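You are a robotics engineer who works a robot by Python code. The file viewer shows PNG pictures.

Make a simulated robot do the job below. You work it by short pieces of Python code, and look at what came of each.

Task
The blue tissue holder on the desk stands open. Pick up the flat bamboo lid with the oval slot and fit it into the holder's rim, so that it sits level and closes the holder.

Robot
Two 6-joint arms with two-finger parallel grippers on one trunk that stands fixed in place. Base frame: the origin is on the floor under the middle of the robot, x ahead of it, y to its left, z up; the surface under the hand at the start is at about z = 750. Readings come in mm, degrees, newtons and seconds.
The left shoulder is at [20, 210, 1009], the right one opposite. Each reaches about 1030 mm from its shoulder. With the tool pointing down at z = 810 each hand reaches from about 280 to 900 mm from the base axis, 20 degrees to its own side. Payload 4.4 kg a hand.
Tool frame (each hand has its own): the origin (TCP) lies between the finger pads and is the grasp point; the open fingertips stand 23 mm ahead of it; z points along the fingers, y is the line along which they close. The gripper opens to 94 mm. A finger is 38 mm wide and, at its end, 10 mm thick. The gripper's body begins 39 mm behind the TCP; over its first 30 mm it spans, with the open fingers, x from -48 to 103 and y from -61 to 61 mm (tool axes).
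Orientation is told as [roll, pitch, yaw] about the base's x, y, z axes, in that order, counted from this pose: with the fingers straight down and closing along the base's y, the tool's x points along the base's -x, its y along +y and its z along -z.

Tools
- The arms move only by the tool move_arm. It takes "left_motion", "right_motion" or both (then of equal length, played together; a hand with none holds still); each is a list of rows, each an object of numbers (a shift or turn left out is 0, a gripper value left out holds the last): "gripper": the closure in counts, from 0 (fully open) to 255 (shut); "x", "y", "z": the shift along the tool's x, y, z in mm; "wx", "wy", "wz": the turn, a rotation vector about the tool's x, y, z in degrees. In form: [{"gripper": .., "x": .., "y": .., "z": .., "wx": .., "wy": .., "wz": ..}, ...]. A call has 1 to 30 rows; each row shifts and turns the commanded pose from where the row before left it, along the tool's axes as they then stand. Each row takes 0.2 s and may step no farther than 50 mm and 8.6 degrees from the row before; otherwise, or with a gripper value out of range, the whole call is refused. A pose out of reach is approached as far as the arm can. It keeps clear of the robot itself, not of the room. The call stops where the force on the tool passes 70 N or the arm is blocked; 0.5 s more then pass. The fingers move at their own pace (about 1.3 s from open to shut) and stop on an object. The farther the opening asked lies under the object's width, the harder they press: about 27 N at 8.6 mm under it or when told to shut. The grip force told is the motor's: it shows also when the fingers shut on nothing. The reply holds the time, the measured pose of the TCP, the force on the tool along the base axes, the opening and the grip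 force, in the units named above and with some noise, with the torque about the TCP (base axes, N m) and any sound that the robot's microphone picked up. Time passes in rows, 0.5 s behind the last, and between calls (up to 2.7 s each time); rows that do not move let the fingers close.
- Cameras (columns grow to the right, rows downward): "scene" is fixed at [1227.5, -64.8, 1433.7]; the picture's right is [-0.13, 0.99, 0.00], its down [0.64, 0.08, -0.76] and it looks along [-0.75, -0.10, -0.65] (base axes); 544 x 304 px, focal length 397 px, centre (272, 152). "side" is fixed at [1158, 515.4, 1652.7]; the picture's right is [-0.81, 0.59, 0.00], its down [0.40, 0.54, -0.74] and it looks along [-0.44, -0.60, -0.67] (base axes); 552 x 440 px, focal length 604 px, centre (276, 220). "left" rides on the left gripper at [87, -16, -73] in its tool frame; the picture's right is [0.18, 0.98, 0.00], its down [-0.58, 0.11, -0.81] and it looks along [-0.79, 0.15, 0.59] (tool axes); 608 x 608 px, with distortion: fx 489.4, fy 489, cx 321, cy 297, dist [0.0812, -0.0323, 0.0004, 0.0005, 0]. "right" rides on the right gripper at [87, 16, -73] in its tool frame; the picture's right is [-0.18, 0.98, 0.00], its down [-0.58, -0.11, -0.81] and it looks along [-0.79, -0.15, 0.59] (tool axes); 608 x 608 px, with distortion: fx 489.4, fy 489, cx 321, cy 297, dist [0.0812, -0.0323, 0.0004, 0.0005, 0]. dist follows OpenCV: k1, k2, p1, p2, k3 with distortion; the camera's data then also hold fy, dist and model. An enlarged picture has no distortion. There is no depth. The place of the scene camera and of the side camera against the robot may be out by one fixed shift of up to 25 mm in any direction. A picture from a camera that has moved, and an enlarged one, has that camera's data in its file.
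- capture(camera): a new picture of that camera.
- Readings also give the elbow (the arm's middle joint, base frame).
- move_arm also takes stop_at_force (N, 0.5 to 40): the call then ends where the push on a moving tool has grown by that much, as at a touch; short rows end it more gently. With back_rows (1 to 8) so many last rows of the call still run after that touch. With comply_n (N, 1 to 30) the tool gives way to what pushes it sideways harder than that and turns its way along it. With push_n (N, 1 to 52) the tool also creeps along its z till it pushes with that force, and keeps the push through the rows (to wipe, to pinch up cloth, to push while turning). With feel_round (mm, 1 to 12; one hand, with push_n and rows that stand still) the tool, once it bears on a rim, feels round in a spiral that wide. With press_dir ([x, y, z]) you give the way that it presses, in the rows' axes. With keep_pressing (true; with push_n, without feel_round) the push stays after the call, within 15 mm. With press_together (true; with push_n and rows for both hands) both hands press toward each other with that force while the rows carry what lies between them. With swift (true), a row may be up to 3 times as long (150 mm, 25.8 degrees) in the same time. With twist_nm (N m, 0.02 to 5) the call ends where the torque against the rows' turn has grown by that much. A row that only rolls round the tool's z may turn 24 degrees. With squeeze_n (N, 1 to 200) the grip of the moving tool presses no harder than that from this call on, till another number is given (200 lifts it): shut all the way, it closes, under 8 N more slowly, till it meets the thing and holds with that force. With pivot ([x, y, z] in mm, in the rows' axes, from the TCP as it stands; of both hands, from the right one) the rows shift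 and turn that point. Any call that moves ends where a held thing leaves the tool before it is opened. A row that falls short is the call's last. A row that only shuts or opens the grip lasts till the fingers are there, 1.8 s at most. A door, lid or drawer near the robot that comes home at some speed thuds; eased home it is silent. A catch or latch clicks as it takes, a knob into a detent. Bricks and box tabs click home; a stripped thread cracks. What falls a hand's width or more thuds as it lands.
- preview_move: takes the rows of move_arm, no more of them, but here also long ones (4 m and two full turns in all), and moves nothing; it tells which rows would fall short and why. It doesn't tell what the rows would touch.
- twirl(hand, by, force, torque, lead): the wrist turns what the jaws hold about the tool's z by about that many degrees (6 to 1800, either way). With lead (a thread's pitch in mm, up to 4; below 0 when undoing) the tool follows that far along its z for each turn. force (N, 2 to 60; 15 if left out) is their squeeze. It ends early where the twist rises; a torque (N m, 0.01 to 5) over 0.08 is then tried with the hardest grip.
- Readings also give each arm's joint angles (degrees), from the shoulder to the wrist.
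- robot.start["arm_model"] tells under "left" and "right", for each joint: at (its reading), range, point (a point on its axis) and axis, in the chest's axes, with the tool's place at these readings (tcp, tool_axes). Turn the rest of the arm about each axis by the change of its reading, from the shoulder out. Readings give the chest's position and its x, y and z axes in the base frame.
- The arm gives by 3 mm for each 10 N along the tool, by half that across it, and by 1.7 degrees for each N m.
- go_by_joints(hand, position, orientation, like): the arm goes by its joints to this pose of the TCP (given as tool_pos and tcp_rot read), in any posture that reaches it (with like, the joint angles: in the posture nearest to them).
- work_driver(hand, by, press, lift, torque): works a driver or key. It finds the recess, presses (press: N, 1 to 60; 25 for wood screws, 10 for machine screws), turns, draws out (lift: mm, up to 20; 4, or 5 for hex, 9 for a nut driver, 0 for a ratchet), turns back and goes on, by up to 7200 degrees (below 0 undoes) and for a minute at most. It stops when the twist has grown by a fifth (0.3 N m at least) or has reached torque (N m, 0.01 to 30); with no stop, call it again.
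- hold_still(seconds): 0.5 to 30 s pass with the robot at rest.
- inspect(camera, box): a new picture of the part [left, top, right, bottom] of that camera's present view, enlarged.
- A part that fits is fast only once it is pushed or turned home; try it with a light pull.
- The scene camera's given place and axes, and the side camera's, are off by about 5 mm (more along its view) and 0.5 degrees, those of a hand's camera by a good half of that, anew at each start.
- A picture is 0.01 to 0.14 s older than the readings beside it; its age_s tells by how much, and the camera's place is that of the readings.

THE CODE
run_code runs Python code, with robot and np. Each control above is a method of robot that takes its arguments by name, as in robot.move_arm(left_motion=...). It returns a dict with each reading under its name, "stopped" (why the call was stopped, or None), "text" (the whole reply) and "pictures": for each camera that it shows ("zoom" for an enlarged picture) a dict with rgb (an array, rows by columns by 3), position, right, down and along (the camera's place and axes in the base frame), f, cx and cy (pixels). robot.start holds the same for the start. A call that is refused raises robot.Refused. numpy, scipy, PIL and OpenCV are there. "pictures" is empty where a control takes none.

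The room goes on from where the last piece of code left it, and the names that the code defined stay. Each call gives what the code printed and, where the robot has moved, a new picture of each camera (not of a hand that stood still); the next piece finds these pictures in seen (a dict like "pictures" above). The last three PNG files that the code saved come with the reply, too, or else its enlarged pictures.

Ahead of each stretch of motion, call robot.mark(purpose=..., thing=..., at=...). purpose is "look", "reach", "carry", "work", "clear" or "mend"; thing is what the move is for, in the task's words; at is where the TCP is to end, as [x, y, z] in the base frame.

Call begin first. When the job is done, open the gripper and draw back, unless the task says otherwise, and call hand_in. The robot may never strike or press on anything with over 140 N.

Request:
begin()

```text
The code runs in /workdir/runs/start0.
time: 0.0
left_tool_pos: [644.6, 86.3, 1126.1]
left_tcp_rot: [0.0, 0.0, -11.9]
left_wrist_force: [0.4, -1.0, 0.6]
left_wrist_torque: [0.01, 0.0, 0.0]
left_grip_width: 94.2
left_grip_force: 0.0
left_joint angles: [-25.0, 35.2, 0.0, 84.0, -19.3, 70.5, 21.0]
left_elbow: [295.6, 212.8, 1388.7]
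right_tool_pos: [643.8, -393.9, 1085.0]
right_tcp_rot: [0.0, -0.1, -12.0]
right_wrist_force: [-0.9, 1.0, -0.1]
right_wrist_torque: [-0.02, 0.03, -0.01]
right_grip_width: 93.7
right_grip_force: 0.1
right_joint angles: [1.9, 28.7, 0.0, 85.5, -21.9, 66.7, 18.9]
right_elbow: [278.4, -349.5, 1371.1]
chest position: [-1.1, 0.3, 1009.1]
chest axes: [[1.0, 0.0, 0.0], [0.0, 1.0, 0.0], [0.0, 0.0, 1.0]]
at 0 s; pictures: scene, right, left, side
```

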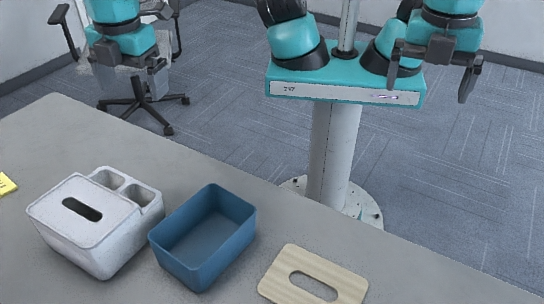

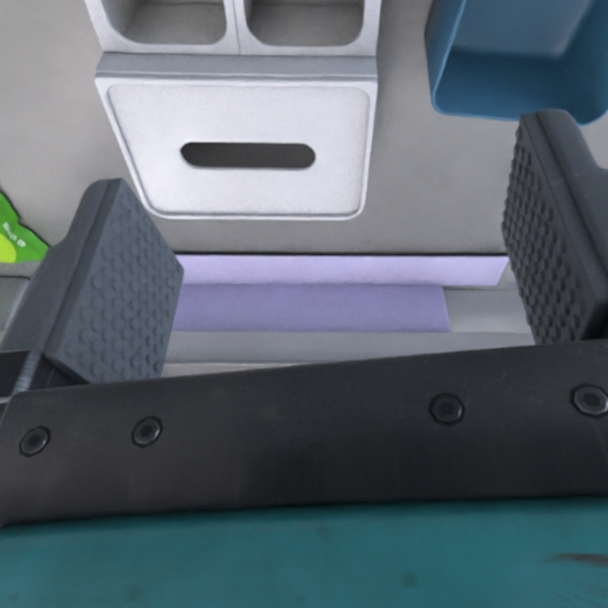

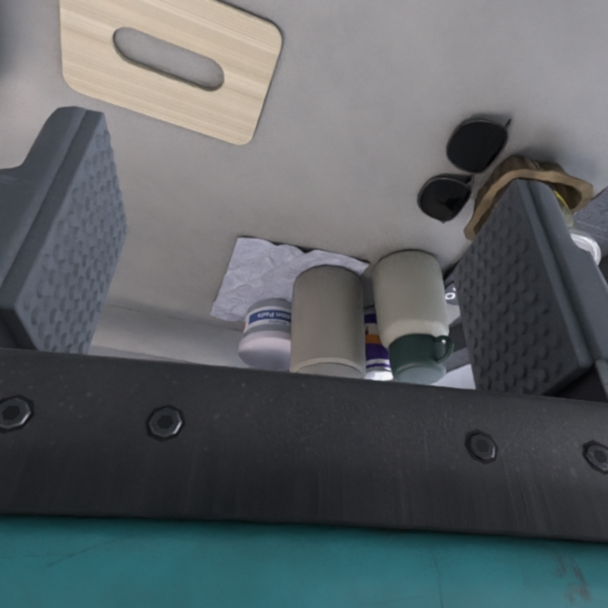

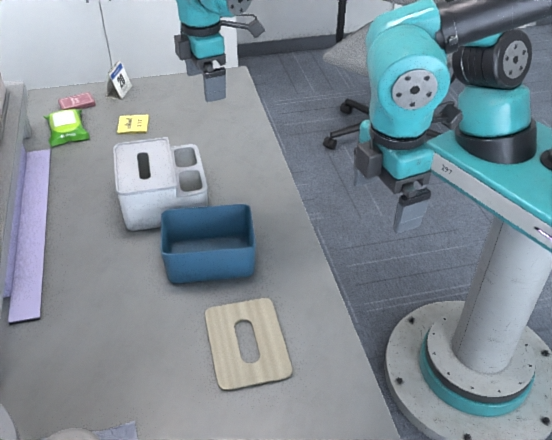

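```python
from PIL import Image
import json
print(robot.start.keys())
for k,p in robot.start['pictures'].items():
    print(k,{a:(b if a!='rgb' else b.shape) for a,b in p.items()})
print(robot.start['arm_model'])
Z={}
Z['side_h']=robot.inspect(camera='side',box=[145,185,275,295])['pictures']
Z['side_l']=robot.inspect(camera='side',box=[185,285,315,400])['pictures']
Z['scene_h']=robot.inspect(camera='scene',box=[135,175,275,300])['pictures']
for k in Z:
    print(k, Z[k].keys(), {a:(b if a!='rgb' else b.shape) for a,b in Z[k]['zoom'].items()})
```

```text
dict_keys(['stopped', 'text', 'time', 'left_tool_pos', 'left_tcp_rot', 'left_wrist_force', 'left_wrist_torque', 'left_grip_width', 'left_grip_force', 'left_joint angles', 'left_elbow', 'right_tool_pos', 'right_tcp_rot', 'right_wrist_force', 'right_wrist_torque', 'right_grip_width', 'right_grip_force', 'right_joint angles', 'right_elbow', 'chest position', 'chest axes', 'pictures', 'arm_model'])
scene {'position': array([1227.5,  -64.8, 1433.7]), 'right': array([-0.1285,  0.9917,  0.    ]), 'down': array([ 0.6442,  0.0835, -0.7603]), 'along': array([-0.754 , -0.0977, -0.6496]), 'f': 397.3, 'cx': 272.0, 'cy': 152.0, 'age_s': 0.049, 'rgb': (304, 544, 3)}
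right {'position': array([ 560.4, -359.8, 1157.5]), 'right': array([3.832e-01, 9.236e-01, 1.000e-04]), 'down': array([ 0.5455, -0.2264,  0.8069]), 'along': array([ 0.7453, -0.3091, -0.5907]), 'f': 489.4, 'cx': 321.0, 'cy': 297.0, 'fy': 489.0, 'dist': array([ 0.0812, -0.0323,  0.0004,  0.0005,  0.    ]), 'model': 'radial', 'age_s': 0.022, 'rgb': (608, 608, 3)}
left {'position': array([ 556.3,   86.3, 1198.5]), 'right': array([2.470e-02, 9.997e-01, 6.000e-04]), 'down': array([ 0.5902, -0.0151,  0.8072]), 'along': array([ 0.8068, -0.0195, -0.5904]), 'f': 489.4, 'cx': 321.0, 'cy': 297.0, 'fy': 489.0, 'dist': array([ 0.0812, -0.0323,  0.0004,  0.0005,  0.    ]), 'model': 'radial', 'age_s': 0.029, 'rgb': (608, 608, 3)}
side {'position': array([1158. ,  515.4, 1652.7]), 'right': array([-0.8063,  0.5915,  0.    ]), 'down': array([ 0.398 ,  0.5425, -0.7398]), 'along': array([-0.4376, -0.5965, -0.6728]), 'f': 604.4, 'cx': 276.0, 'cy': 220.0, 'age_s': 0.069, 'rgb': (440, 552, 3)}
{'left': {'at': [-24.96, 35.23, 0.0, 84.0, -19.28, 70.55, 21.04], 'range': [[-129.0, 129.0], [-84.0, 118.0], [0.0, 0.0], [2.0, 147.0], [-164.0, 164.0], [-115.0, 115.0], [-172.0, 172.0]], 'point': [[20.0, 148.4, -167.7], [20.0, 209.6, 0.0], [93.4, 216.8, 119.3], [294.9, 212.3, 380.5], [406.8, 155.8, 377.6], [644.6, 85.7, 293.9], [644.6, 85.7, 223.9]], 'axis': [[0.0, 0.3429, 0.9394], [0.422, 0.8517, -0.3109], [0.0, 0.0, 0.0], [0.422, 0.8517, -0.3109], [-0.7912, 0.5133, 0.3324], [0.5445, 0.8388, 0.0005], [-0.0008, -0.0001, 1.0]], 'slides': [False, False, False, False, False, False, False], 'tcp': [644.7, 85.7, 116.9], 'tool_axes': [[-0.9784, 0.207, -0.0007], [0.207, 0.9783, 0.0002], [0.0008, 0.0001, -1.0]]}, 'right': {'at': [1.94, 28.67, 0.0, 85.53, -21.87, 66.67, 18.86], 'range': [[-129.0, 129.0], [-84.0, 118.0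], [0.0, 0.0], [2.0, 147.0], [-164.0, 164.0], [-115.0, 115.0], [-172.0, 172.0]], 'point': [[20.0, -148.4, -167.7], [20.0, -209.6, 0.0], [87.3, -254.0, 114.8], [280.2, -351.8, 363.9], [405.0, -352.0, 352.0], [643.2, -394.0, 252.3], [643.2, -393.9, 182.3]], 'axis': [[0.0, 0.3429, -0.9394], [0.0338, 0.9388, 0.3427], [0.0, 0.0, 0.0], [0.0338, 0.9388, 0.3427], [0.9116, 0.1116, -0.3956], [-0.1212, 0.9926, 0.0007], [0.0004, 0.0007, -1.0]], 'slides': [False, False, False, False, False, False, False], 'tcp': [643.3, -393.8, 75.3], 'tool_axes': [[-0.9785, 0.2062, -0.0003], [0.2062, 0.9785, 0.0008], [0.0004, 0.0007, -1.0]]}}
side_h dict_keys(['zoom']) {'position': array([1158. ,  515.4, 1652.7]), 'right': array([-0.8063,  0.5915,  0.    ]), 'down': array([ 0.398 ,  0.5425, -0.7398]), 'along': array([-0.4376, -0.5965, -0.6728]), 'f': 2417.8, 'cx': 540.0, 'cy': 140.0, 'age_s': 0.069, 'rgb': (440, 552, 3)}
side_l dict_keys(['zoom']) {'position': array([1158. ,  515.4, 1652.7]), 'right': array([-0.8063,  0.5915,  0.    ]), 'down': array([ 0.398 ,  0.5425, -0.7398]), 'along': array([-0.4376, -0.5965, -0.6728]), 'f': 2312.7, 'cx': 375.5, 'cy': -248.7, 'age_s': 0.069, 'rgb': (440, 552, 3)}
scene_h dict_keys(['zoom']) {'position': array([1227.5,  -64.8, 1433.7]), 'right': array([-0.1285,  0.9917,  0.    ]), 'down': array([ 0.6442,  0.0835, -0.7603]), 'along': array([-0.754 , -0.0977, -0.6496]), 'f': 966.2, 'cx': 434.9, 'cy': -55.9, 'age_s': 0.049, 'rgb': (304, 544, 3)}
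at 0 s; pictures: 002_zoom.png, 003_zoom.png, 004_zoom.png
```

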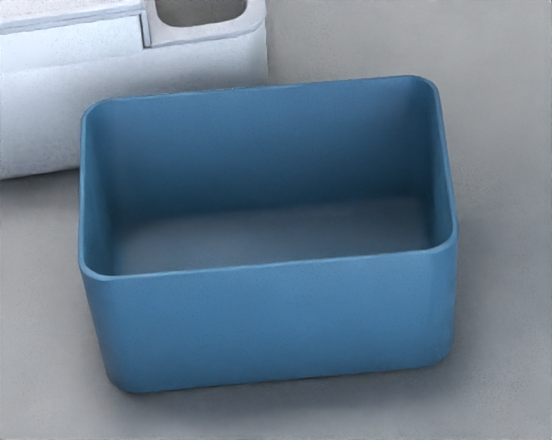

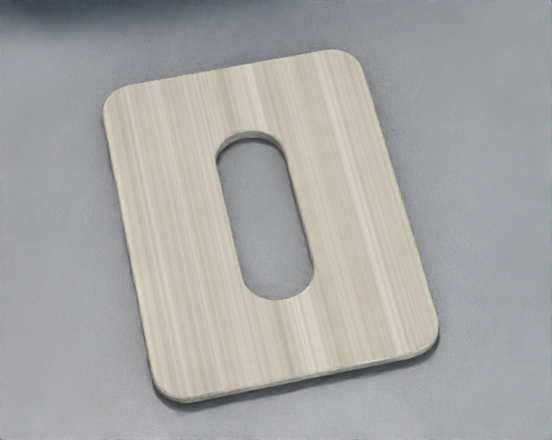

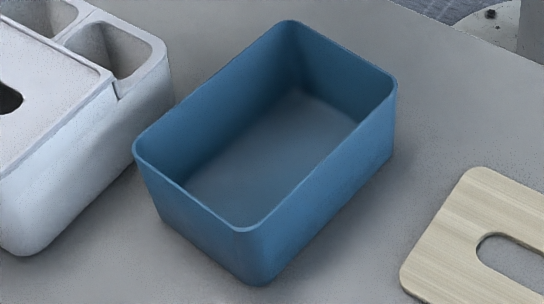

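```python
Z['left_l']=robot.inspect(camera='left',box=[40,0,300,200])['pictures']
Z['right_h']=robot.inspect(camera='right',box=[408,0,608,160])['pictures']
Z['scene_l']=robot.inspect(camera='scene',box=[245,225,385,304])['pictures']
for k in Z:
    print(k, {a:(b if a!='rgb' else b.shape) for a,b in Z[k]['zoom'].items()})
```

```text
side_h {'position': array([1158. ,  515.4, 1652.7]), 'right': array([-0.8063,  0.5915,  0.    ]), 'down': array([ 0.398 ,  0.5425, -0.7398]), 'along': array([-0.4376, -0.5965, -0.6728]), 'f': 2417.8, 'cx': 540.0, 'cy': 140.0, 'age_s': 0.069, 'rgb': (440, 552, 3)}
side_l {'position': array([1158. ,  515.4, 1652.7]), 'right': array([-0.8063,  0.5915,  0.    ]), 'down': array([ 0.398 ,  0.5425, -0.7398]), 'along': array([-0.4376, -0.5965, -0.6728]), 'f': 2312.7, 'cx': 375.5, 'cy': -248.7, 'age_s': 0.069, 'rgb': (440, 552, 3)}
scene_h {'position': array([1227.5,  -64.8, 1433.7]), 'right': array([-0.1285,  0.9917,  0.    ]), 'down': array([ 0.6442,  0.0835, -0.7603]), 'along': array([-0.754 , -0.0977, -0.6496]), 'f': 966.2, 'cx': 434.9, 'cy': -55.9, 'age_s': 0.049, 'rgb': (304, 544, 3)}
left_l {'position': array([ 556.3,   86.3, 1198.5]), 'right': array([2.470e-02, 9.997e-01, 6.000e-04]), 'down': array([ 0.5902, -0.0151,  0.8072]), 'along': array([ 0.8068, -0.0195, -0.5904]), 'f': 1171.6, 'cx': 657.1, 'cy': 750.8, 'age_s': 0.029, 'rgb': (608, 608, 3)}
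right_h {'position': array([ 560.4, -359.8, 1157.5]), 'right': array([3.832e-01, 9.236e-01, 1.000e-04]), 'down': array([ 0.5455, -0.2264,  0.8069]), 'along': array([ 0.7453, -0.3091, -0.5907]), 'f': 1530.2, 'cx': -264.9, 'cy': 965.6, 'age_s': 0.022, 'rgb': (608, 608, 3)}
scene_l {'position': array([1227.5,  -64.8, 1433.7]), 'right': array([-0.1285,  0.9917,  0.    ]), 'down': array([ 0.6442,  0.0835, -0.7603]), 'along': array([-0.754 , -0.0977, -0.6496]), 'f': 1528.9, 'cx': 106.5, 'cy': -280.9, 'age_s': 0.049, 'rgb': (304, 544, 3)}
at 0 s; pictures: 005_zoom.png, 006_zoom.png, 007_zoom.png
```

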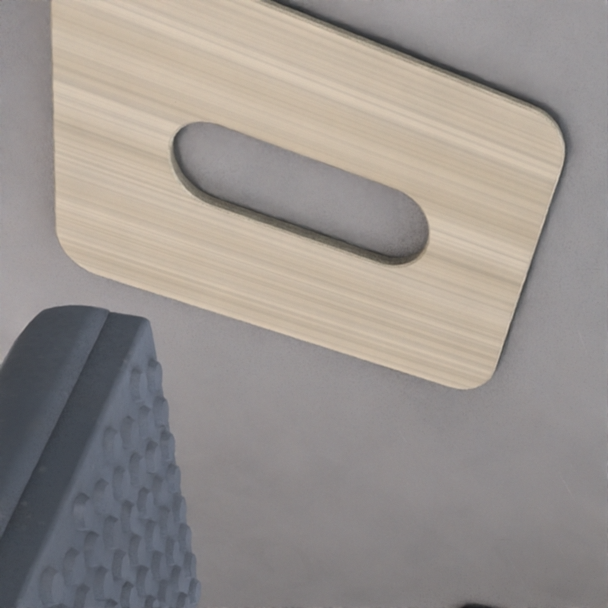

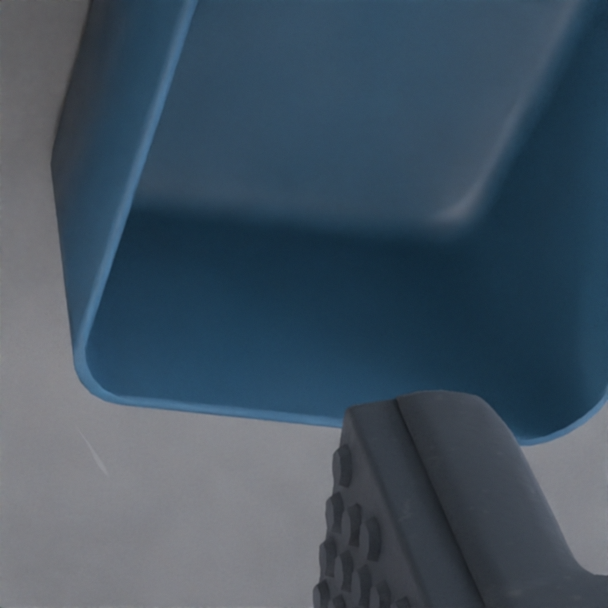

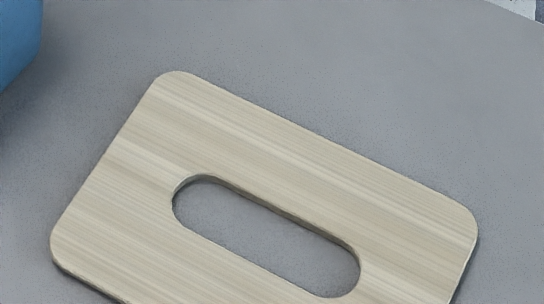

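```python
import cv2
def ray(p,u,v):
    u=np.asarray(u,float);v=np.asarray(v,float)
    if 'dist' in p and p.get('dist') is not None:
        K=np.array([[p['f'],0,p['cx']],[0,p.get('fy',p['f']),p['cy']],[0,0,1]])
        n=cv2.undistortPoints(np.stack([u,v],-1).reshape(-1,1,2),K,np.array(p['dist'])).reshape(u.shape+(2,))
        a,b=n[...,0],n[...,1]
    else:
        a=(u-p['cx'])/p['f'];b=(v-p['cy'])/p['f']
    return a[...,None]*p['right']+b[...,None]*p['down']+p['along']
def bp(p,u,v,z):
    d=ray(p,u,v);t=(z-p['position'][2])/d[...,2]
    return p['position']+d*t[...,None]
def proj(p,X):
    X=np.asarray(X,float)-p['position']
    a=X@p['right'];b=X@p['down'];c=X@p['along']
    a=a/c;b=b/c
    if p.get('dist') is not None:
        k1,k2,p1,p2,k3=p['dist'];r2=a*a+b*b;s=1+k1*r2+k2*r2*r2+k3*r2**3
        a,b=a*s+2*p1*a*b+p2*(r2+2*a*a),b*s+p1*(r2+2*b*b)+2*p2*a*b
    return np.stack([a*p['f']+p['cx'],b*p.get('fy',p['f'])+p['cy']],-1)
def ortho(p,z,x0,x1,y0,y1,s=3):
    # picture up = +x, picture right = -y
    xs=x1-np.arange(int((x1-x0)*s))/s; ys=y1-np.arange(int((y1-y0)*s))/s
    X,Y=np.meshgrid(xs,ys,indexing='ij')
    uv=proj(p,np.stack([X,Y,np.full_like(X,z)],-1)).astype(np.float32)
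    im=cv2.remap(np.ascontiguousarray(p['rgb']),uv[...,0],uv[...,1],cv2.INTER_CUBIC)
    return im
def grid(im,x0,x1,y0,y1,s=3,st=20):
    im=im.copy()
    for x in range(int(np.ceil(x0/st))*st,int(x1),st):
        r=int((x1-x)*s);cv2.line(im,(0,r),(8,r),(255,0,0),1);cv2.putText(im,str(x),(10,r+4),0,0.35,(255,0,0),1)
    for y in range(int(np.ceil(y0/st))*st,int(y1),st):
        c=int((y1-y)*s);cv2.line(im,(c,0),(c,8),(255,0,0),1);cv2.putText(im,str(y),(c-10,20),0,0.35,(255,0,0),1)
    return im
box=(560,800,-130,110)
ims=[grid(ortho(Z[k]['zoom'],756,*box,s=2.5),*box,s=2.5) for k in ['left_l','side_l','scene_l']]
Image.fromarray(np.hstack(ims)).save('lid_ortho.png')
box=(530,810,-350,-90)
ims=[grid(ortho(Z[k]['zoom'],835,*box,s=2.5),*box,s=2.5) for k in ['right_h','side_h','scene_h']]
Image.fromarray(np.hstack(ims)).save('h_ortho.png')
```

```text
at 0 s; pictures: lid_ortho.png, h_ortho.png
```

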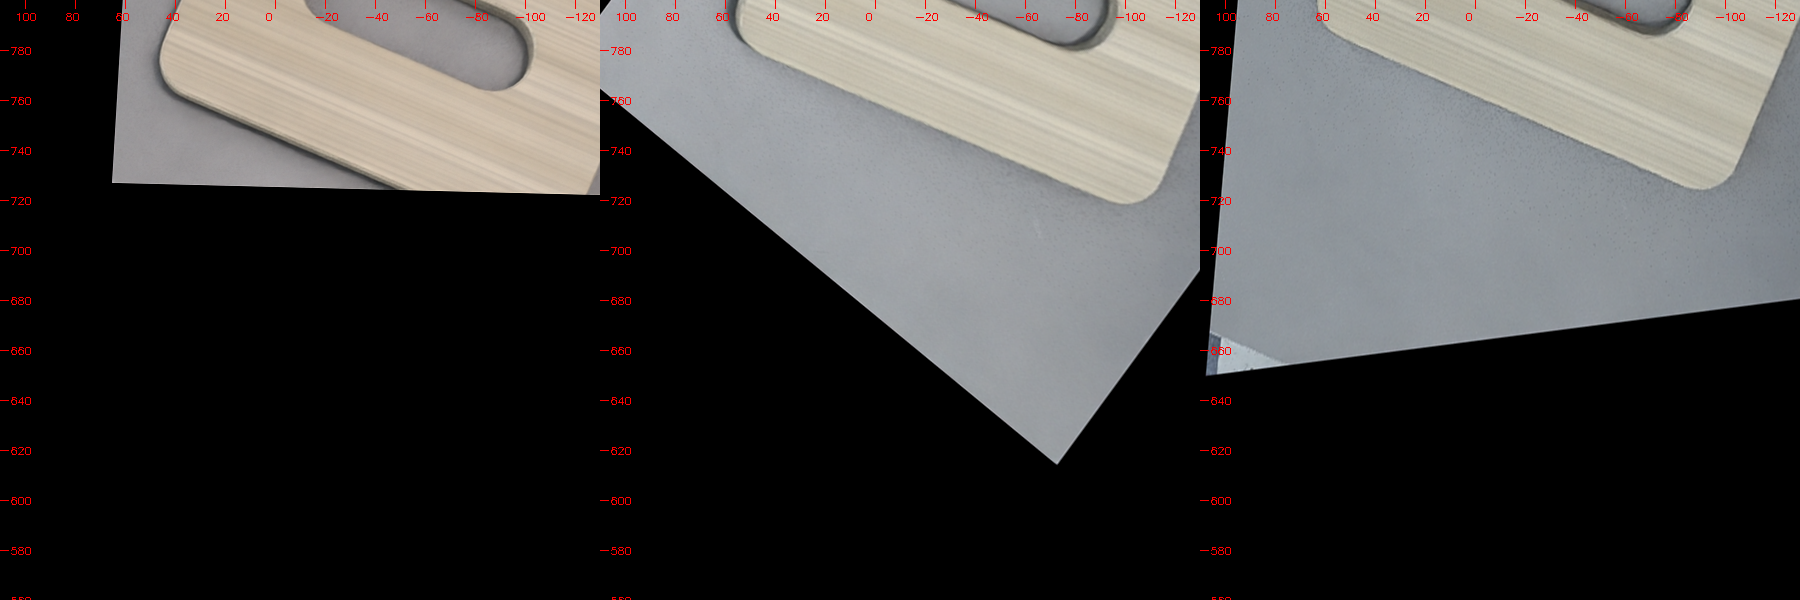

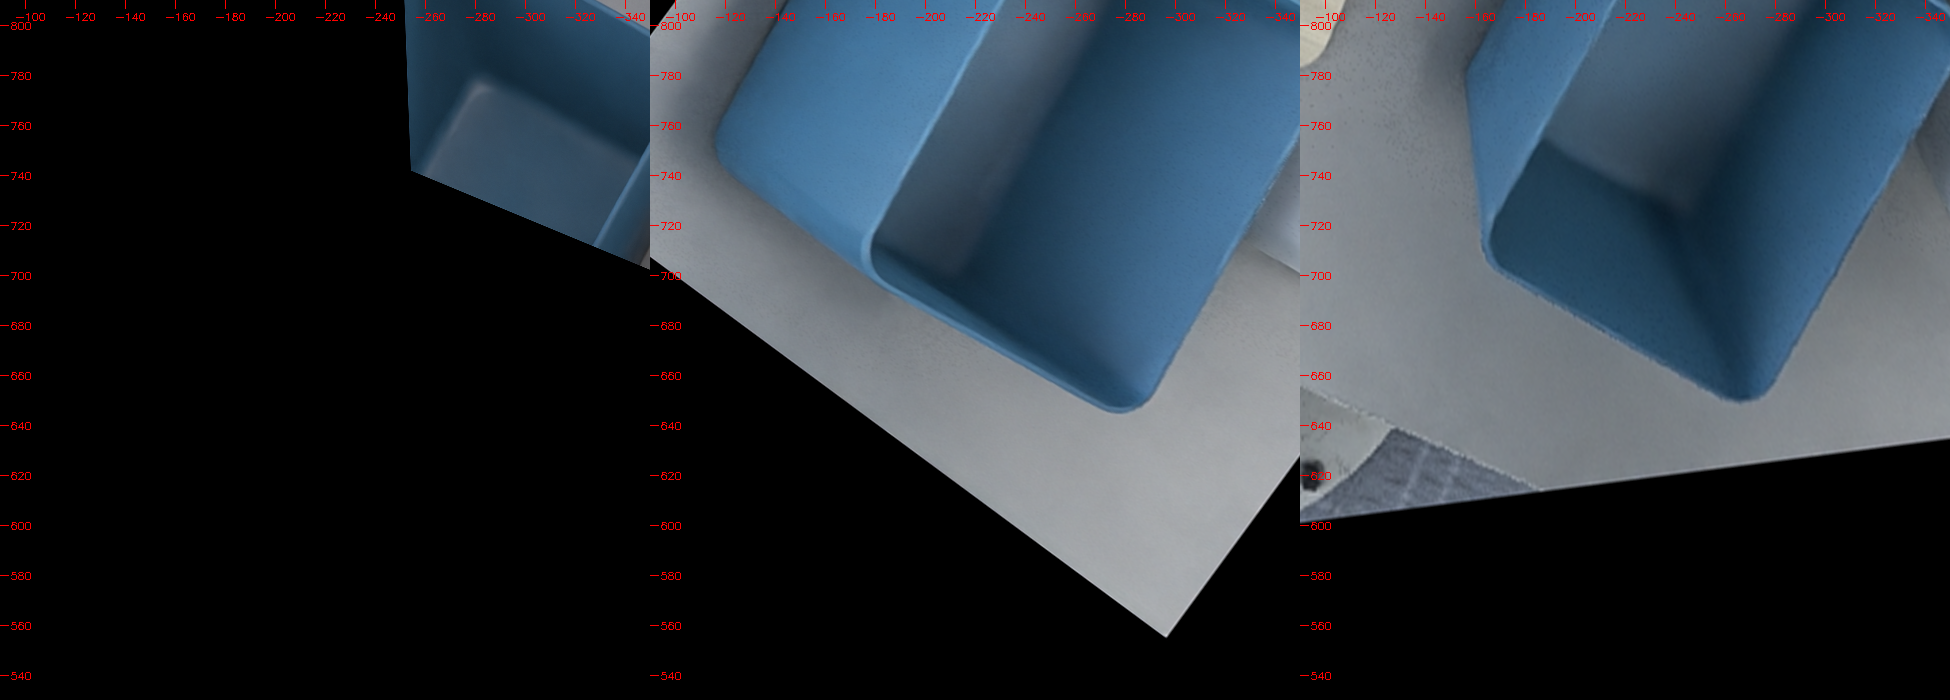

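```python
box=(680,920,-190,80)
ims=[grid(ortho(Z[k]['zoom'],756,*box,s=2.4),*box,s=2.4) for k in ['left_l','side_l','scene_l']]
Image.fromarray(np.hstack(ims)).save('lid_ortho.png')
box=(620,900,-400,-140)
ims=[grid(ortho(Z[k]['zoom'],835,*box,s=2.5),*box,s=2.5) for k in ['right_h','side_h','scene_h']]
Image.fromarray(np.hstack(ims)).save('h_ortho.png')
```

```text
at 0 s; pictures: lid_ortho.png, h_ortho.png
```

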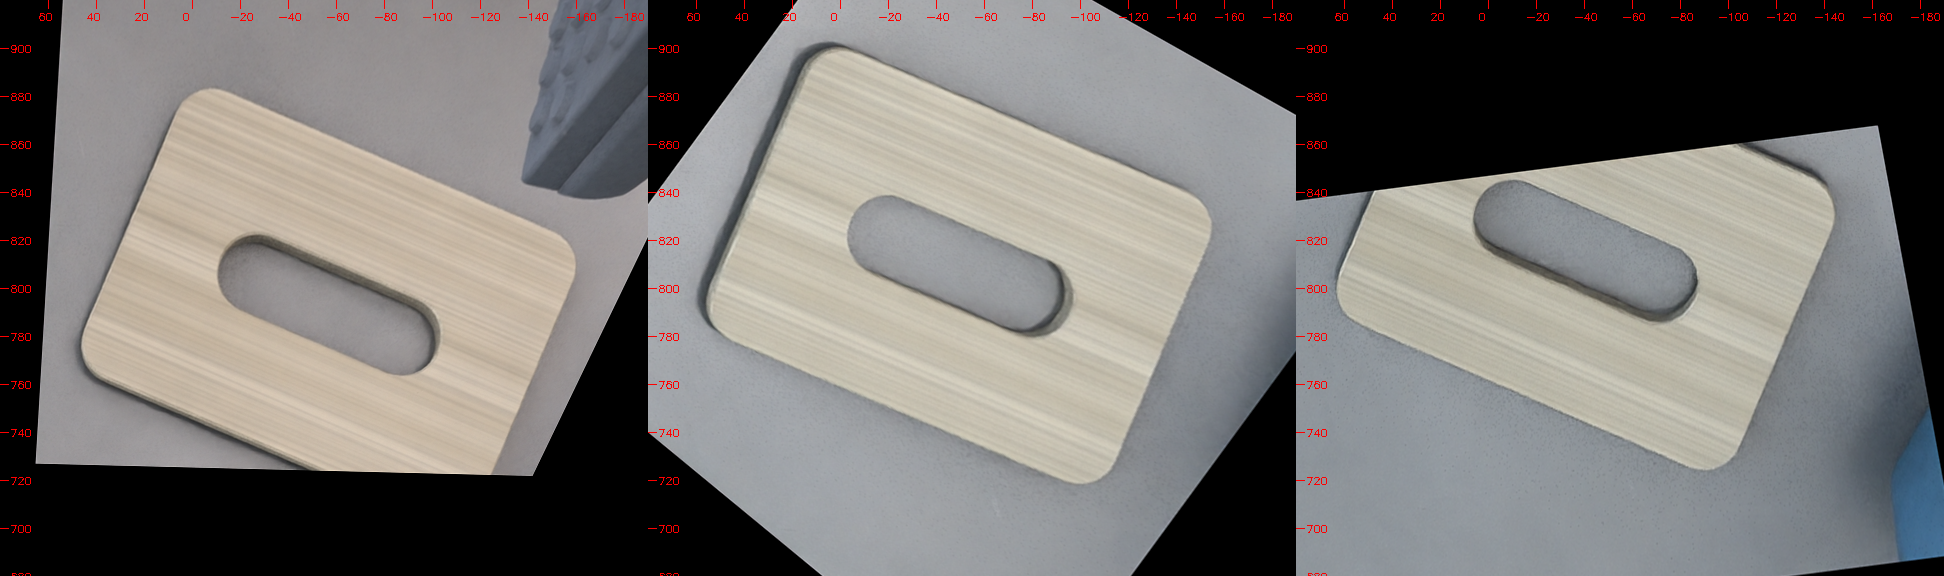

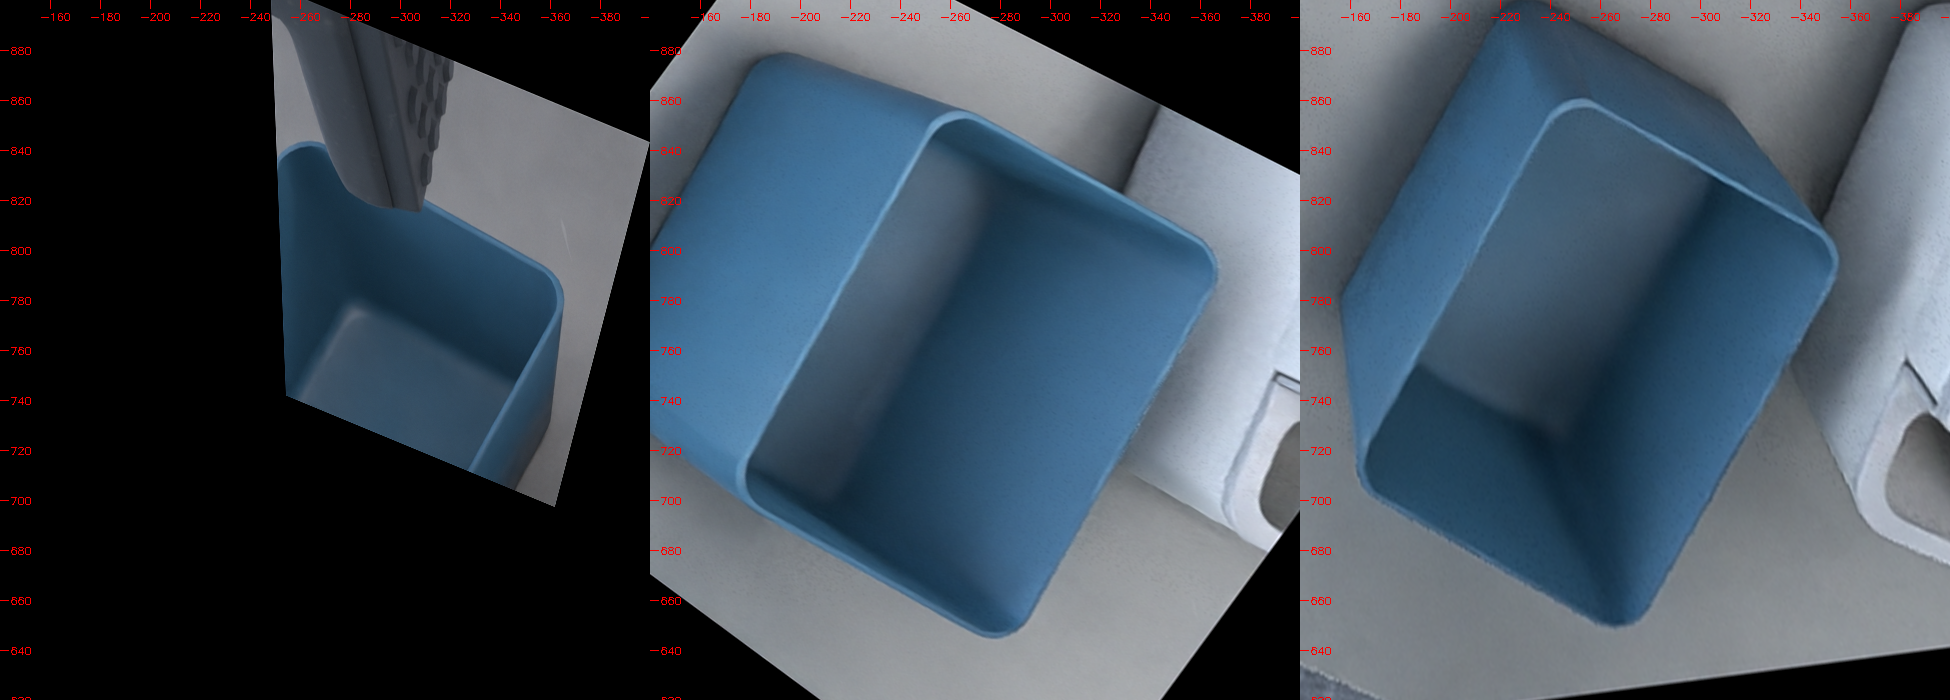

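```python
Z['left_e']=robot.inspect(camera='left',box=[195,0,295,100])['pictures']
Z['side_e']=robot.inspect(camera='side',box=[208,335,300,405])['pictures']
Z['right_e']=robot.inspect(camera='right',box=[420,30,520,130])['pictures']
```

```text
at 0 s; pictures: 008_zoom.png, 009_zoom.png, 010_zoom.png
```

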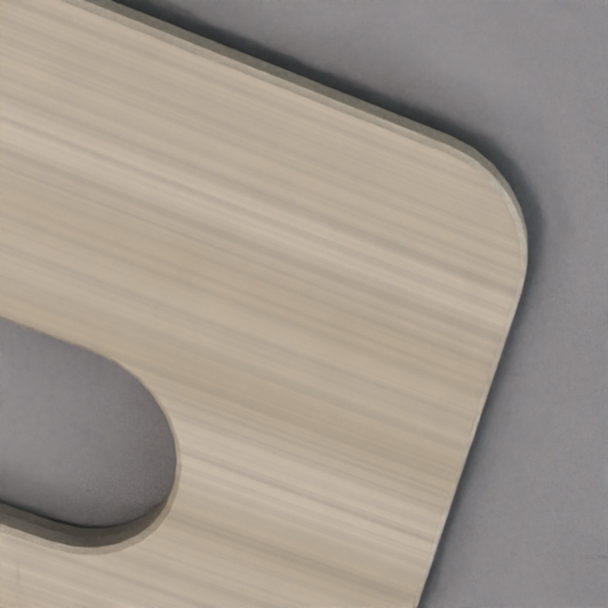

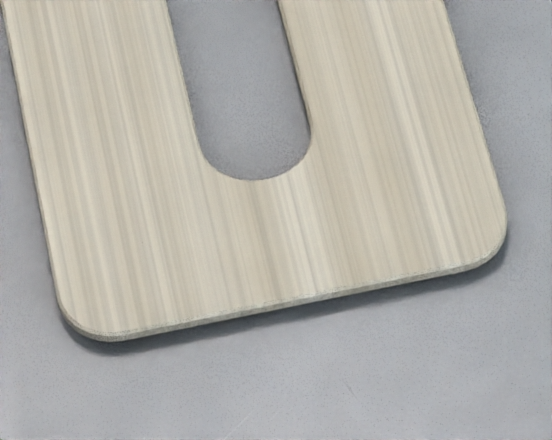

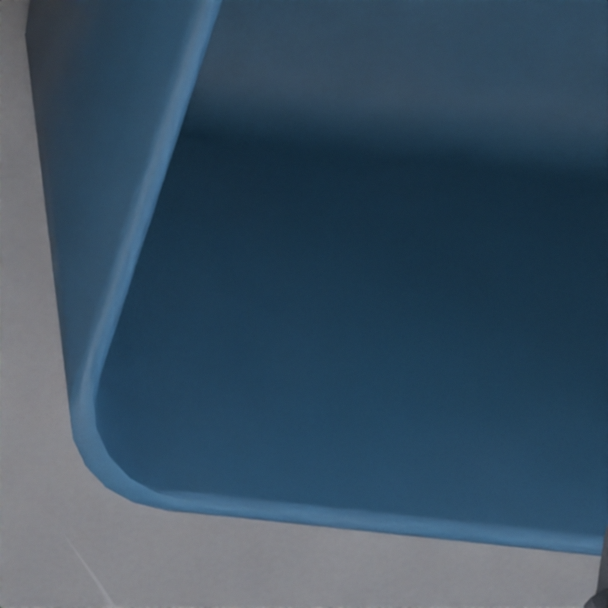

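```python
from scipy.optimize import least_squares
from scipy.ndimage import map_coordinates, gaussian_filter
from scipy.spatial.transform import Rotation as Rot
def rrect(L,W,r,step=3.0):
    P=[];N=[]
    a,b=L/2-r,W/2-r
    for sx,sy,a0 in [(1,1,0),(-1,1,90),(-1,-1,180),(1,-1,270)]:
        for t in np.linspace(a0,a0+90,8)[1:-1]:
            n=np.array([np.cos(np.radians(t)),np.sin(np.radians(t))]);P.append(np.array([sx*a,sy*b])+r*n);N.append(n)
    for t in np.linspace(-1,1,40):
        P+= [[t*a,W/2],[t*a,-W/2]];N+=[[0,1],[0,-1]]
    if b>1:
      for t in np.linspace(-1,1,28):
        P+= [[L/2,t*b],[-L/2,t*b]];N+=[[1,0],[-1,0]]
    return np.array(P,float),np.array(N,float)
def sd(P,L,W,r):
    q=np.abs(P)-np.array([L/2-r,W/2-r])
    return np.linalg.norm(np.maximum(q,0),axis=-1)+np.minimum(q.max(-1),0)-r
def R2(a):
    a=np.radians(a);return np.array([[np.cos(a),-np.sin(a)],[np.sin(a),np.cos(a)]])
def edges(p,feat,c,ang,z,L,W,r,sign,rng=3.0,thr=0.0,mask=None):
    P,N=rrect(L,W,r)
    if mask is not None:
        m=mask(P,N);P=P[m];N=N[m]
    Pw=P@R2(ang).T+c;Nw=N@R2(ang).T
    ts=np.arange(-rng,rng+.01,0.05);out=[]
    H,Wd=feat.shape
    for q,n in zip(Pw,Nw):
        X=np.c_[q+ts[:,None]*n,np.full(len(ts),z)]
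        uv=proj(p,X)
        if uv.min()<2 or uv[:,0].max()>Wd-3 or uv[:,1].max()>H-3: continue
        f=map_coordinates(feat,[uv[:,1]-0.5,uv[:,0]-0.5],order=3,prefilter=False)
        g=np.gradient(f,ts)*sign
        i=np.argmax(g)
        if 3<i<len(ts)-4 and g[i]>thr: out.append(uv[i])
    return np.array(out).reshape(-1,2)
def lum(p): return gaussian_filter(p['rgb'].astype(float).mean(-1),0.6)
def yel(p): 
    a=p['rgb'].astype(float);return gaussian_filter(a[...,0]-a[...,2],0.6)
def show(p,pts,name,sc=2):
    im=cv2.resize(p['rgb'],None,fx=sc,fy=sc,interpolation=cv2.INTER_CUBIC)
    for k,q in enumerate(pts):
        for u,v in q: cv2.circle(im,(int(u*sc),int(v*sc)),1,[(255,0,0),(0,255,0),(255,255,0),(255,0,255)][k%4],-1)
    if name: Image.fromarray(im).save(name)
    return im
def fit_lid(p,x0,z,it=3,rng=(4,2,1.5)):
    x=np.array(x0,float);F=yel(p)
    for k in range(it):
        e1=edges(p,F,x[:2],x[2],z,x[3],x[4],x[5],-1,rng[k],3)
        e2=edges(p,F,x[:2],x[2],z,x[6],x[7],x[7]/2,1,rng[k],3)
        B1=bp(p,e1[:,0],e1[:,1],z)[:,:2];B2=bp(p,e2[:,0],e2[:,1],z)[:,:2]
        def res(x):
            return np.r_[sd((B1-x[:2])@R2(x[2]),x[3],x[4],x[5]),sd((B2-x[:2])@R2(x[2]),x[6],x[7],x[7]/2)]
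        s=least_squares(res,x,loss='soft_l1',f_scale=0.3);x=s.x
    return x,np.median(np.abs(s.fun)),e1,e2
ims=[]
for k,c in [('left_l',(794,-57)),('side_l',(810,-49)),('scene_l',(816,-40))]:
    p=Z[k]['zoom'];x,m,e1,e2=fit_lid(p,[*c,67,182,131,15,96,35],757)
    print(k,x.round(2),m);show(p,[e1,e2],k+'.png')
```

```text
left_l [792.53 -56.28  67.01 179.5  130.55  16.52  97.73  32.86] 0.18793417393127143
side_l [809.91 -48.12  67.07 183.99 131.06  16.8   97.54  32.99] 0.07738394027934348
scene_l [816.45 -40.42  66.72 181.19 130.91  16.58  99.05  32.93] 0.10186283141824148
at 0 s; pictures: left_l.png, side_l.png, scene_l.png
```

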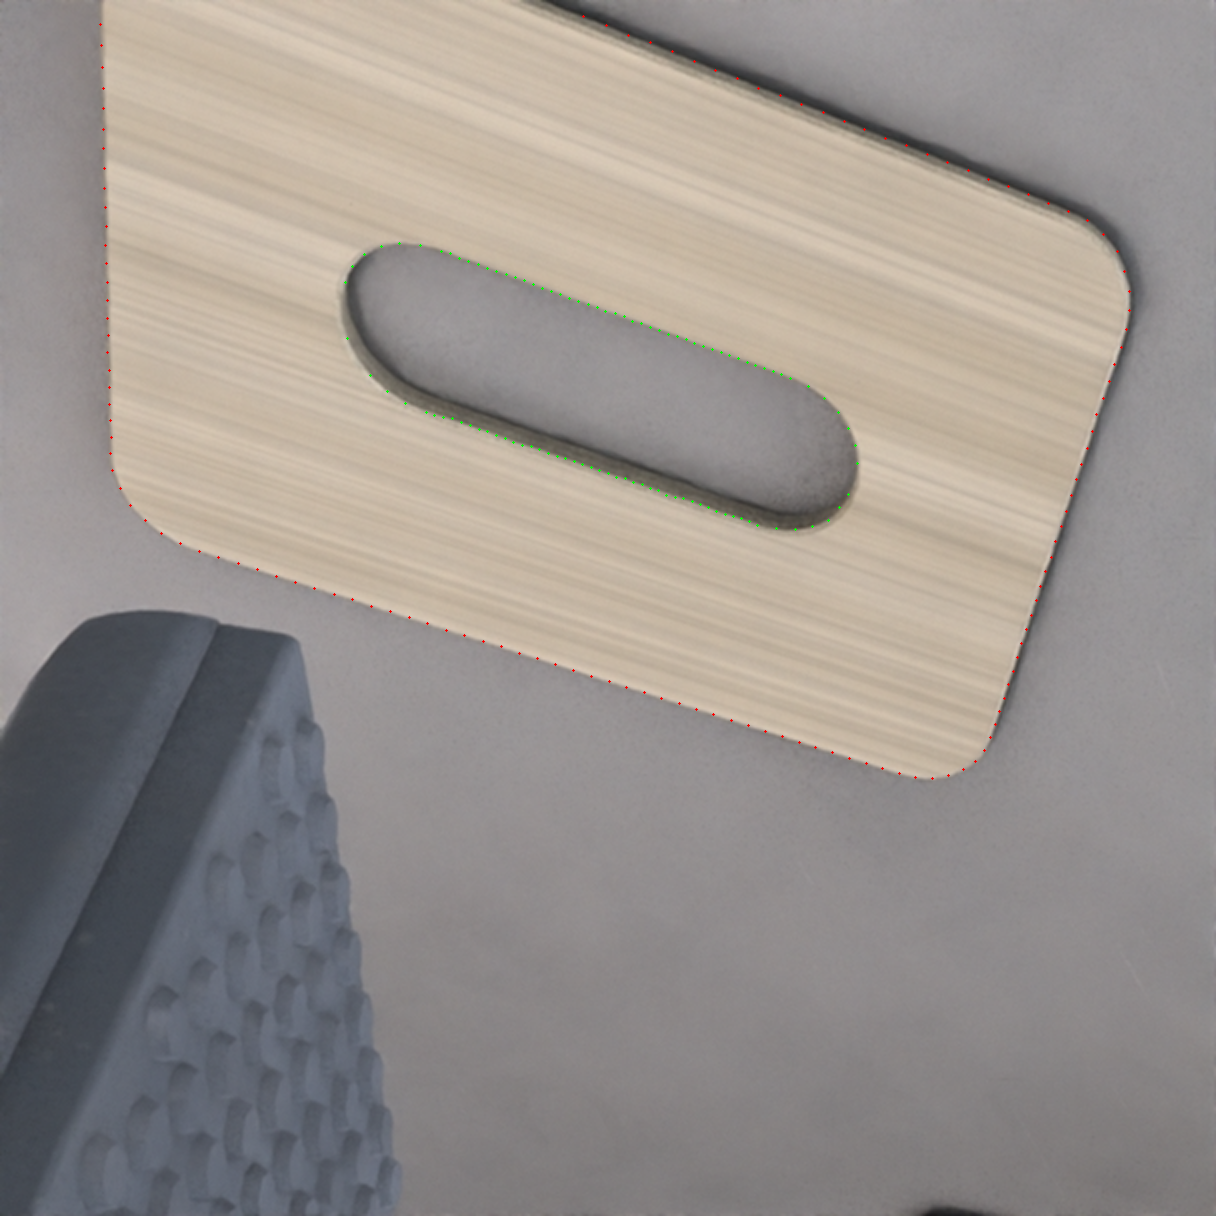

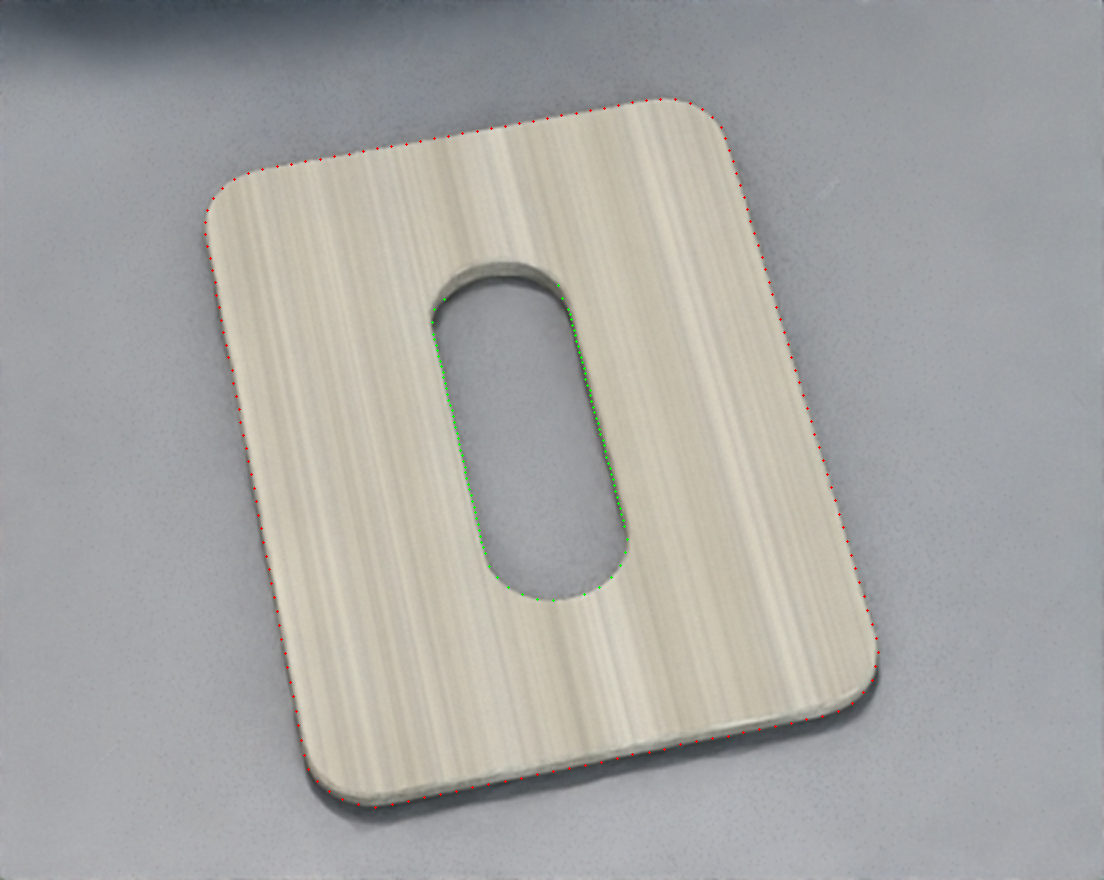

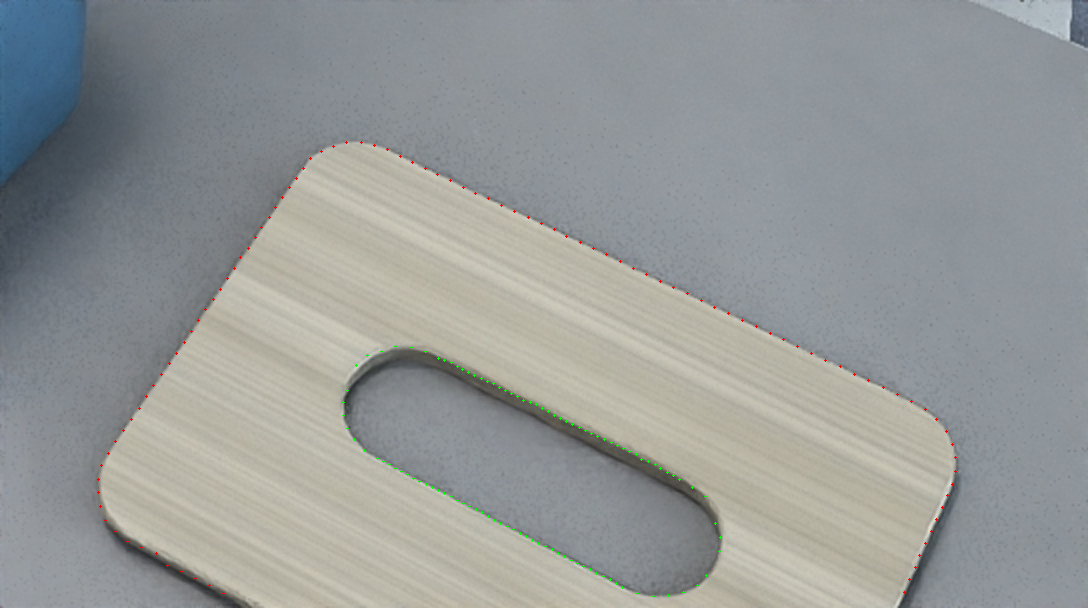

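```python
Z['side_h6']=robot.inspect(camera='side',box=[156,198,262,288])['pictures']
Z['scene_h6']=robot.inspect(camera='scene',box=[140,180,262,296])['pictures']
def ridge(p,feat,c,ang,z,L,W,r,rng=3.0,thr=0,mask=None):
    P,N=rrect(L,W,r)
    if mask is not None:
        m=mask(P,N);P=P[m];N=N[m]
    Pw=P@R2(ang).T+c;Nw=N@R2(ang).T
    ts=np.arange(-rng,rng+.01,0.1);out=[];H,Wd=feat.shape
    for q,n in zip(Pw,Nw):
        X=np.c_[q+ts[:,None]*n,np.full(len(ts),z)];uv=proj(p,X)
        if uv.min()<2 or uv[:,0].max()>Wd-3 or uv[:,1].max()>H-3: continue
        f=map_coordinates(feat,[uv[:,1]-0.5,uv[:,0]-0.5],order=1)
        i=np.argmax(f)
        if 2<i<len(ts)-3 and f[i]>thr: out.append(uv[i])
    return np.array(out).reshape(-1,2)
def blu(p):
    a=p['rgb'].astype(float);return gaussian_filter(a[...,2]-a[...,0],0.6)
def orth_obj(p,z,c,ang,hl,hw,s=4):
    # picture right = object's long axis, picture up = object's short axis (+)
    us=(np.arange(int(2*hl*s))+.5)/s-hl; vs=hw-(np.arange(int(2*hw*s))+.5)/s
    U,V=np.meshgrid(us,vs);P=np.stack([U,V],-1)@R2(ang).T+c
    uv=proj(p,np.concatenate([P,np.full(U.shape+(1,),z)],-1)).astype(np.float32)-0.5
    return cv2.remap(np.ascontiguousarray(p['rgb']),uv[...,0],uv[...,1],cv2.INTER_CUBIC)
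def draw_rr(im,L,W,r,hl,hw,s=4,col=(255,0,0),off=(0,0)):
    P,N=rrect(L,W,r)
    for q in P+np.array(off): cv2.circle(im,(int((q[0]+hl)*s),int((hw-q[1])*s)),0,col,-1)
    return im
ims=[]
for k,c in [('right_h',(739,-270)),('side_h6',(750,-270)),('scene_h6',(755,-258))]:
    im=orth_obj(Z[k]['zoom'],835,np.array(c),-29,105,80,s=4);draw_rr(im,180,130,16.5,105,80);Image.fromarray(im).save(k+'.png')
```

```text
at 0 s; pictures: right_h.png, side_h6.png, scene_h6.png
```

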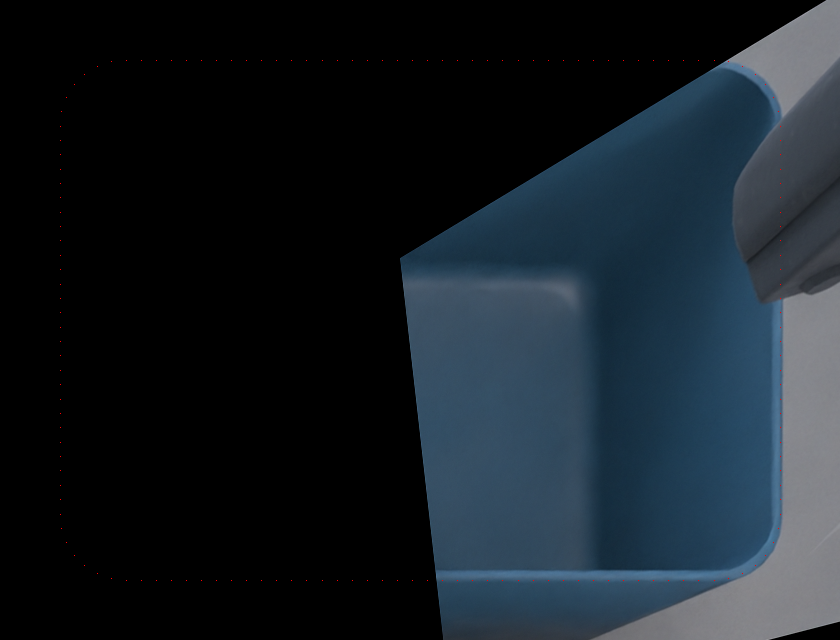

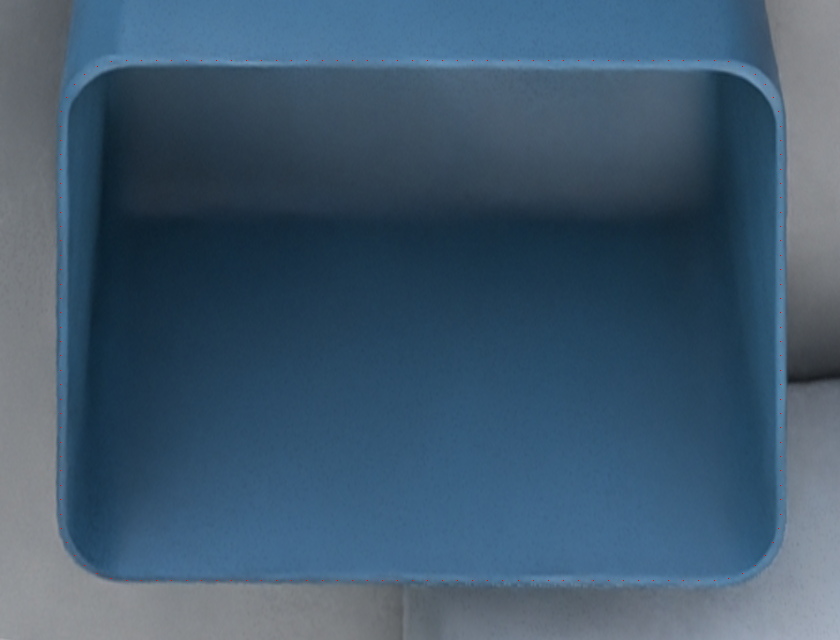

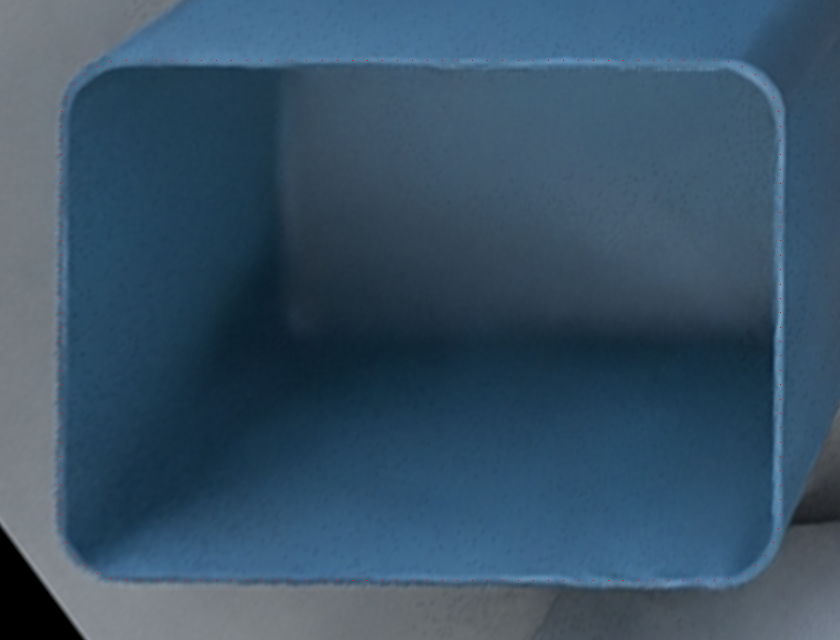

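```python
def vert_view(p,c,ang,v0,u0,u1,z0,z1,s=20):
    us=np.linspace(u0,u1,60);zs=np.arange(z1,z0,-1/s)
    U,Zz=np.meshgrid(us,zs);P=np.stack([U,np.full_like(U,v0)],-1)@R2(ang).T+c
    uv=proj(p,np.concatenate([P,Zz[...,None]],-1)).astype(np.float32)-0.5
    im=cv2.remap(np.ascontiguousarray(p['rgb']),uv[...,0],uv[...,1],cv2.INTER_CUBIC)
    return zs,im.astype(float).mean(1)
c=np.array([792.3,-56.2]);p=Z['left_e']['zoom']
zs,pr=vert_view(p,c,67,64.7,20,65,742,762,s=2);print('outer');print(np.c_[zs,pr].round(0).astype(float)[:,1:].mean(1).round(0), zs[0])
zs,pr=vert_view(p,c,67,-16.5,24,32,742,762,s=2);print('slot');print(pr.mean(1).round(0))
def rotm(r): # tcp_rot -> matrix
    return Rot.from_euler('xyz',r,degrees=True).as_matrix()@np.diag([-1.,1,-1])
def rows_from(poses,p0,R0,grips=None):
    rows=[];p=np.array(p0,float);R=R0
    for i,(q,Q) in enumerate(poses):
        d=R.T@(np.array(q)-p);w=Rot.from_matrix(R.T@Q).as_rotvec(degrees=True)
        r=dict(x=d[0],y=d[1],z=d[2],wx=w[0],wy=w[1],wz=w[2]);r={k:float(v) for k,v in r.items()}
        if grips is not None and grips[i] is not None: r['gripper']=float(grips[i])
        rows.append(r);p=np.array(q,float);R=Q
    return rows
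def bez(P,t):
    P=[np.array(a,float) for a in P]
    while len(P)>1: P=[a*(1-t)+b*t for a,b in zip(P[:-1],P[1:])]
    return P[0]
def ease(t): return t*t*(3-2*t)
st=robot.start
p0=np.array(st['right_tool_pos']);R0=rotm(st['right_tcp_rot'])
G=c+R2(67)@np.array([0,40.6]);print('grasp',G)
pre=np.array([*G,850.])
N=17
ts=[0.5*ease(i/N)+0.5*i/N for i in range(1,N+1)]
poses=[(bez([p0,[690,-250,1020],[G[0],G[1]-20,930],pre],t),rotm([0,0,-12+79*t])) for t in ts]
rows=rows_from(poses,p0,R0,[round(76*min(1,1.3*t)) for t in ts])
print(max(np.linalg.norm([r['x'],r['y'],r['z']]) for r in rows),max(abs(r['wz']) for r in rows))
print(robot.preview_move(right_motion=rows+[{'z':76}])['text'])
```

```text
outer
[174. 172. 166. 146. 149. 149. 150. 147. 104.  97.  95.  95.  94.  80.
  43.  44.  45.  45.  47.  49.  53.  59.  67.  73.  77.  79.  80.  81.
  81.  80.  79.  79.  79.  77.  76.  75.  74.  73.  71.  70.] 762.0
slot
[139. 137. 138. 145. 136. 133. 134. 136. 101.  81.  82.  81.  79.  79.
  69.  68.  70.  71.  70.  49.  53.  67.  78.  89.  95.  99. 101. 103.
 105. 107. 108. 110. 112. 114. 115. 116. 118. 121. 123. 125.]
grasp [754.92750295 -40.33631618]
37.38589918449207 5.8048035823326
every row is in reach
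at 0 s; pictures: scene, side
```

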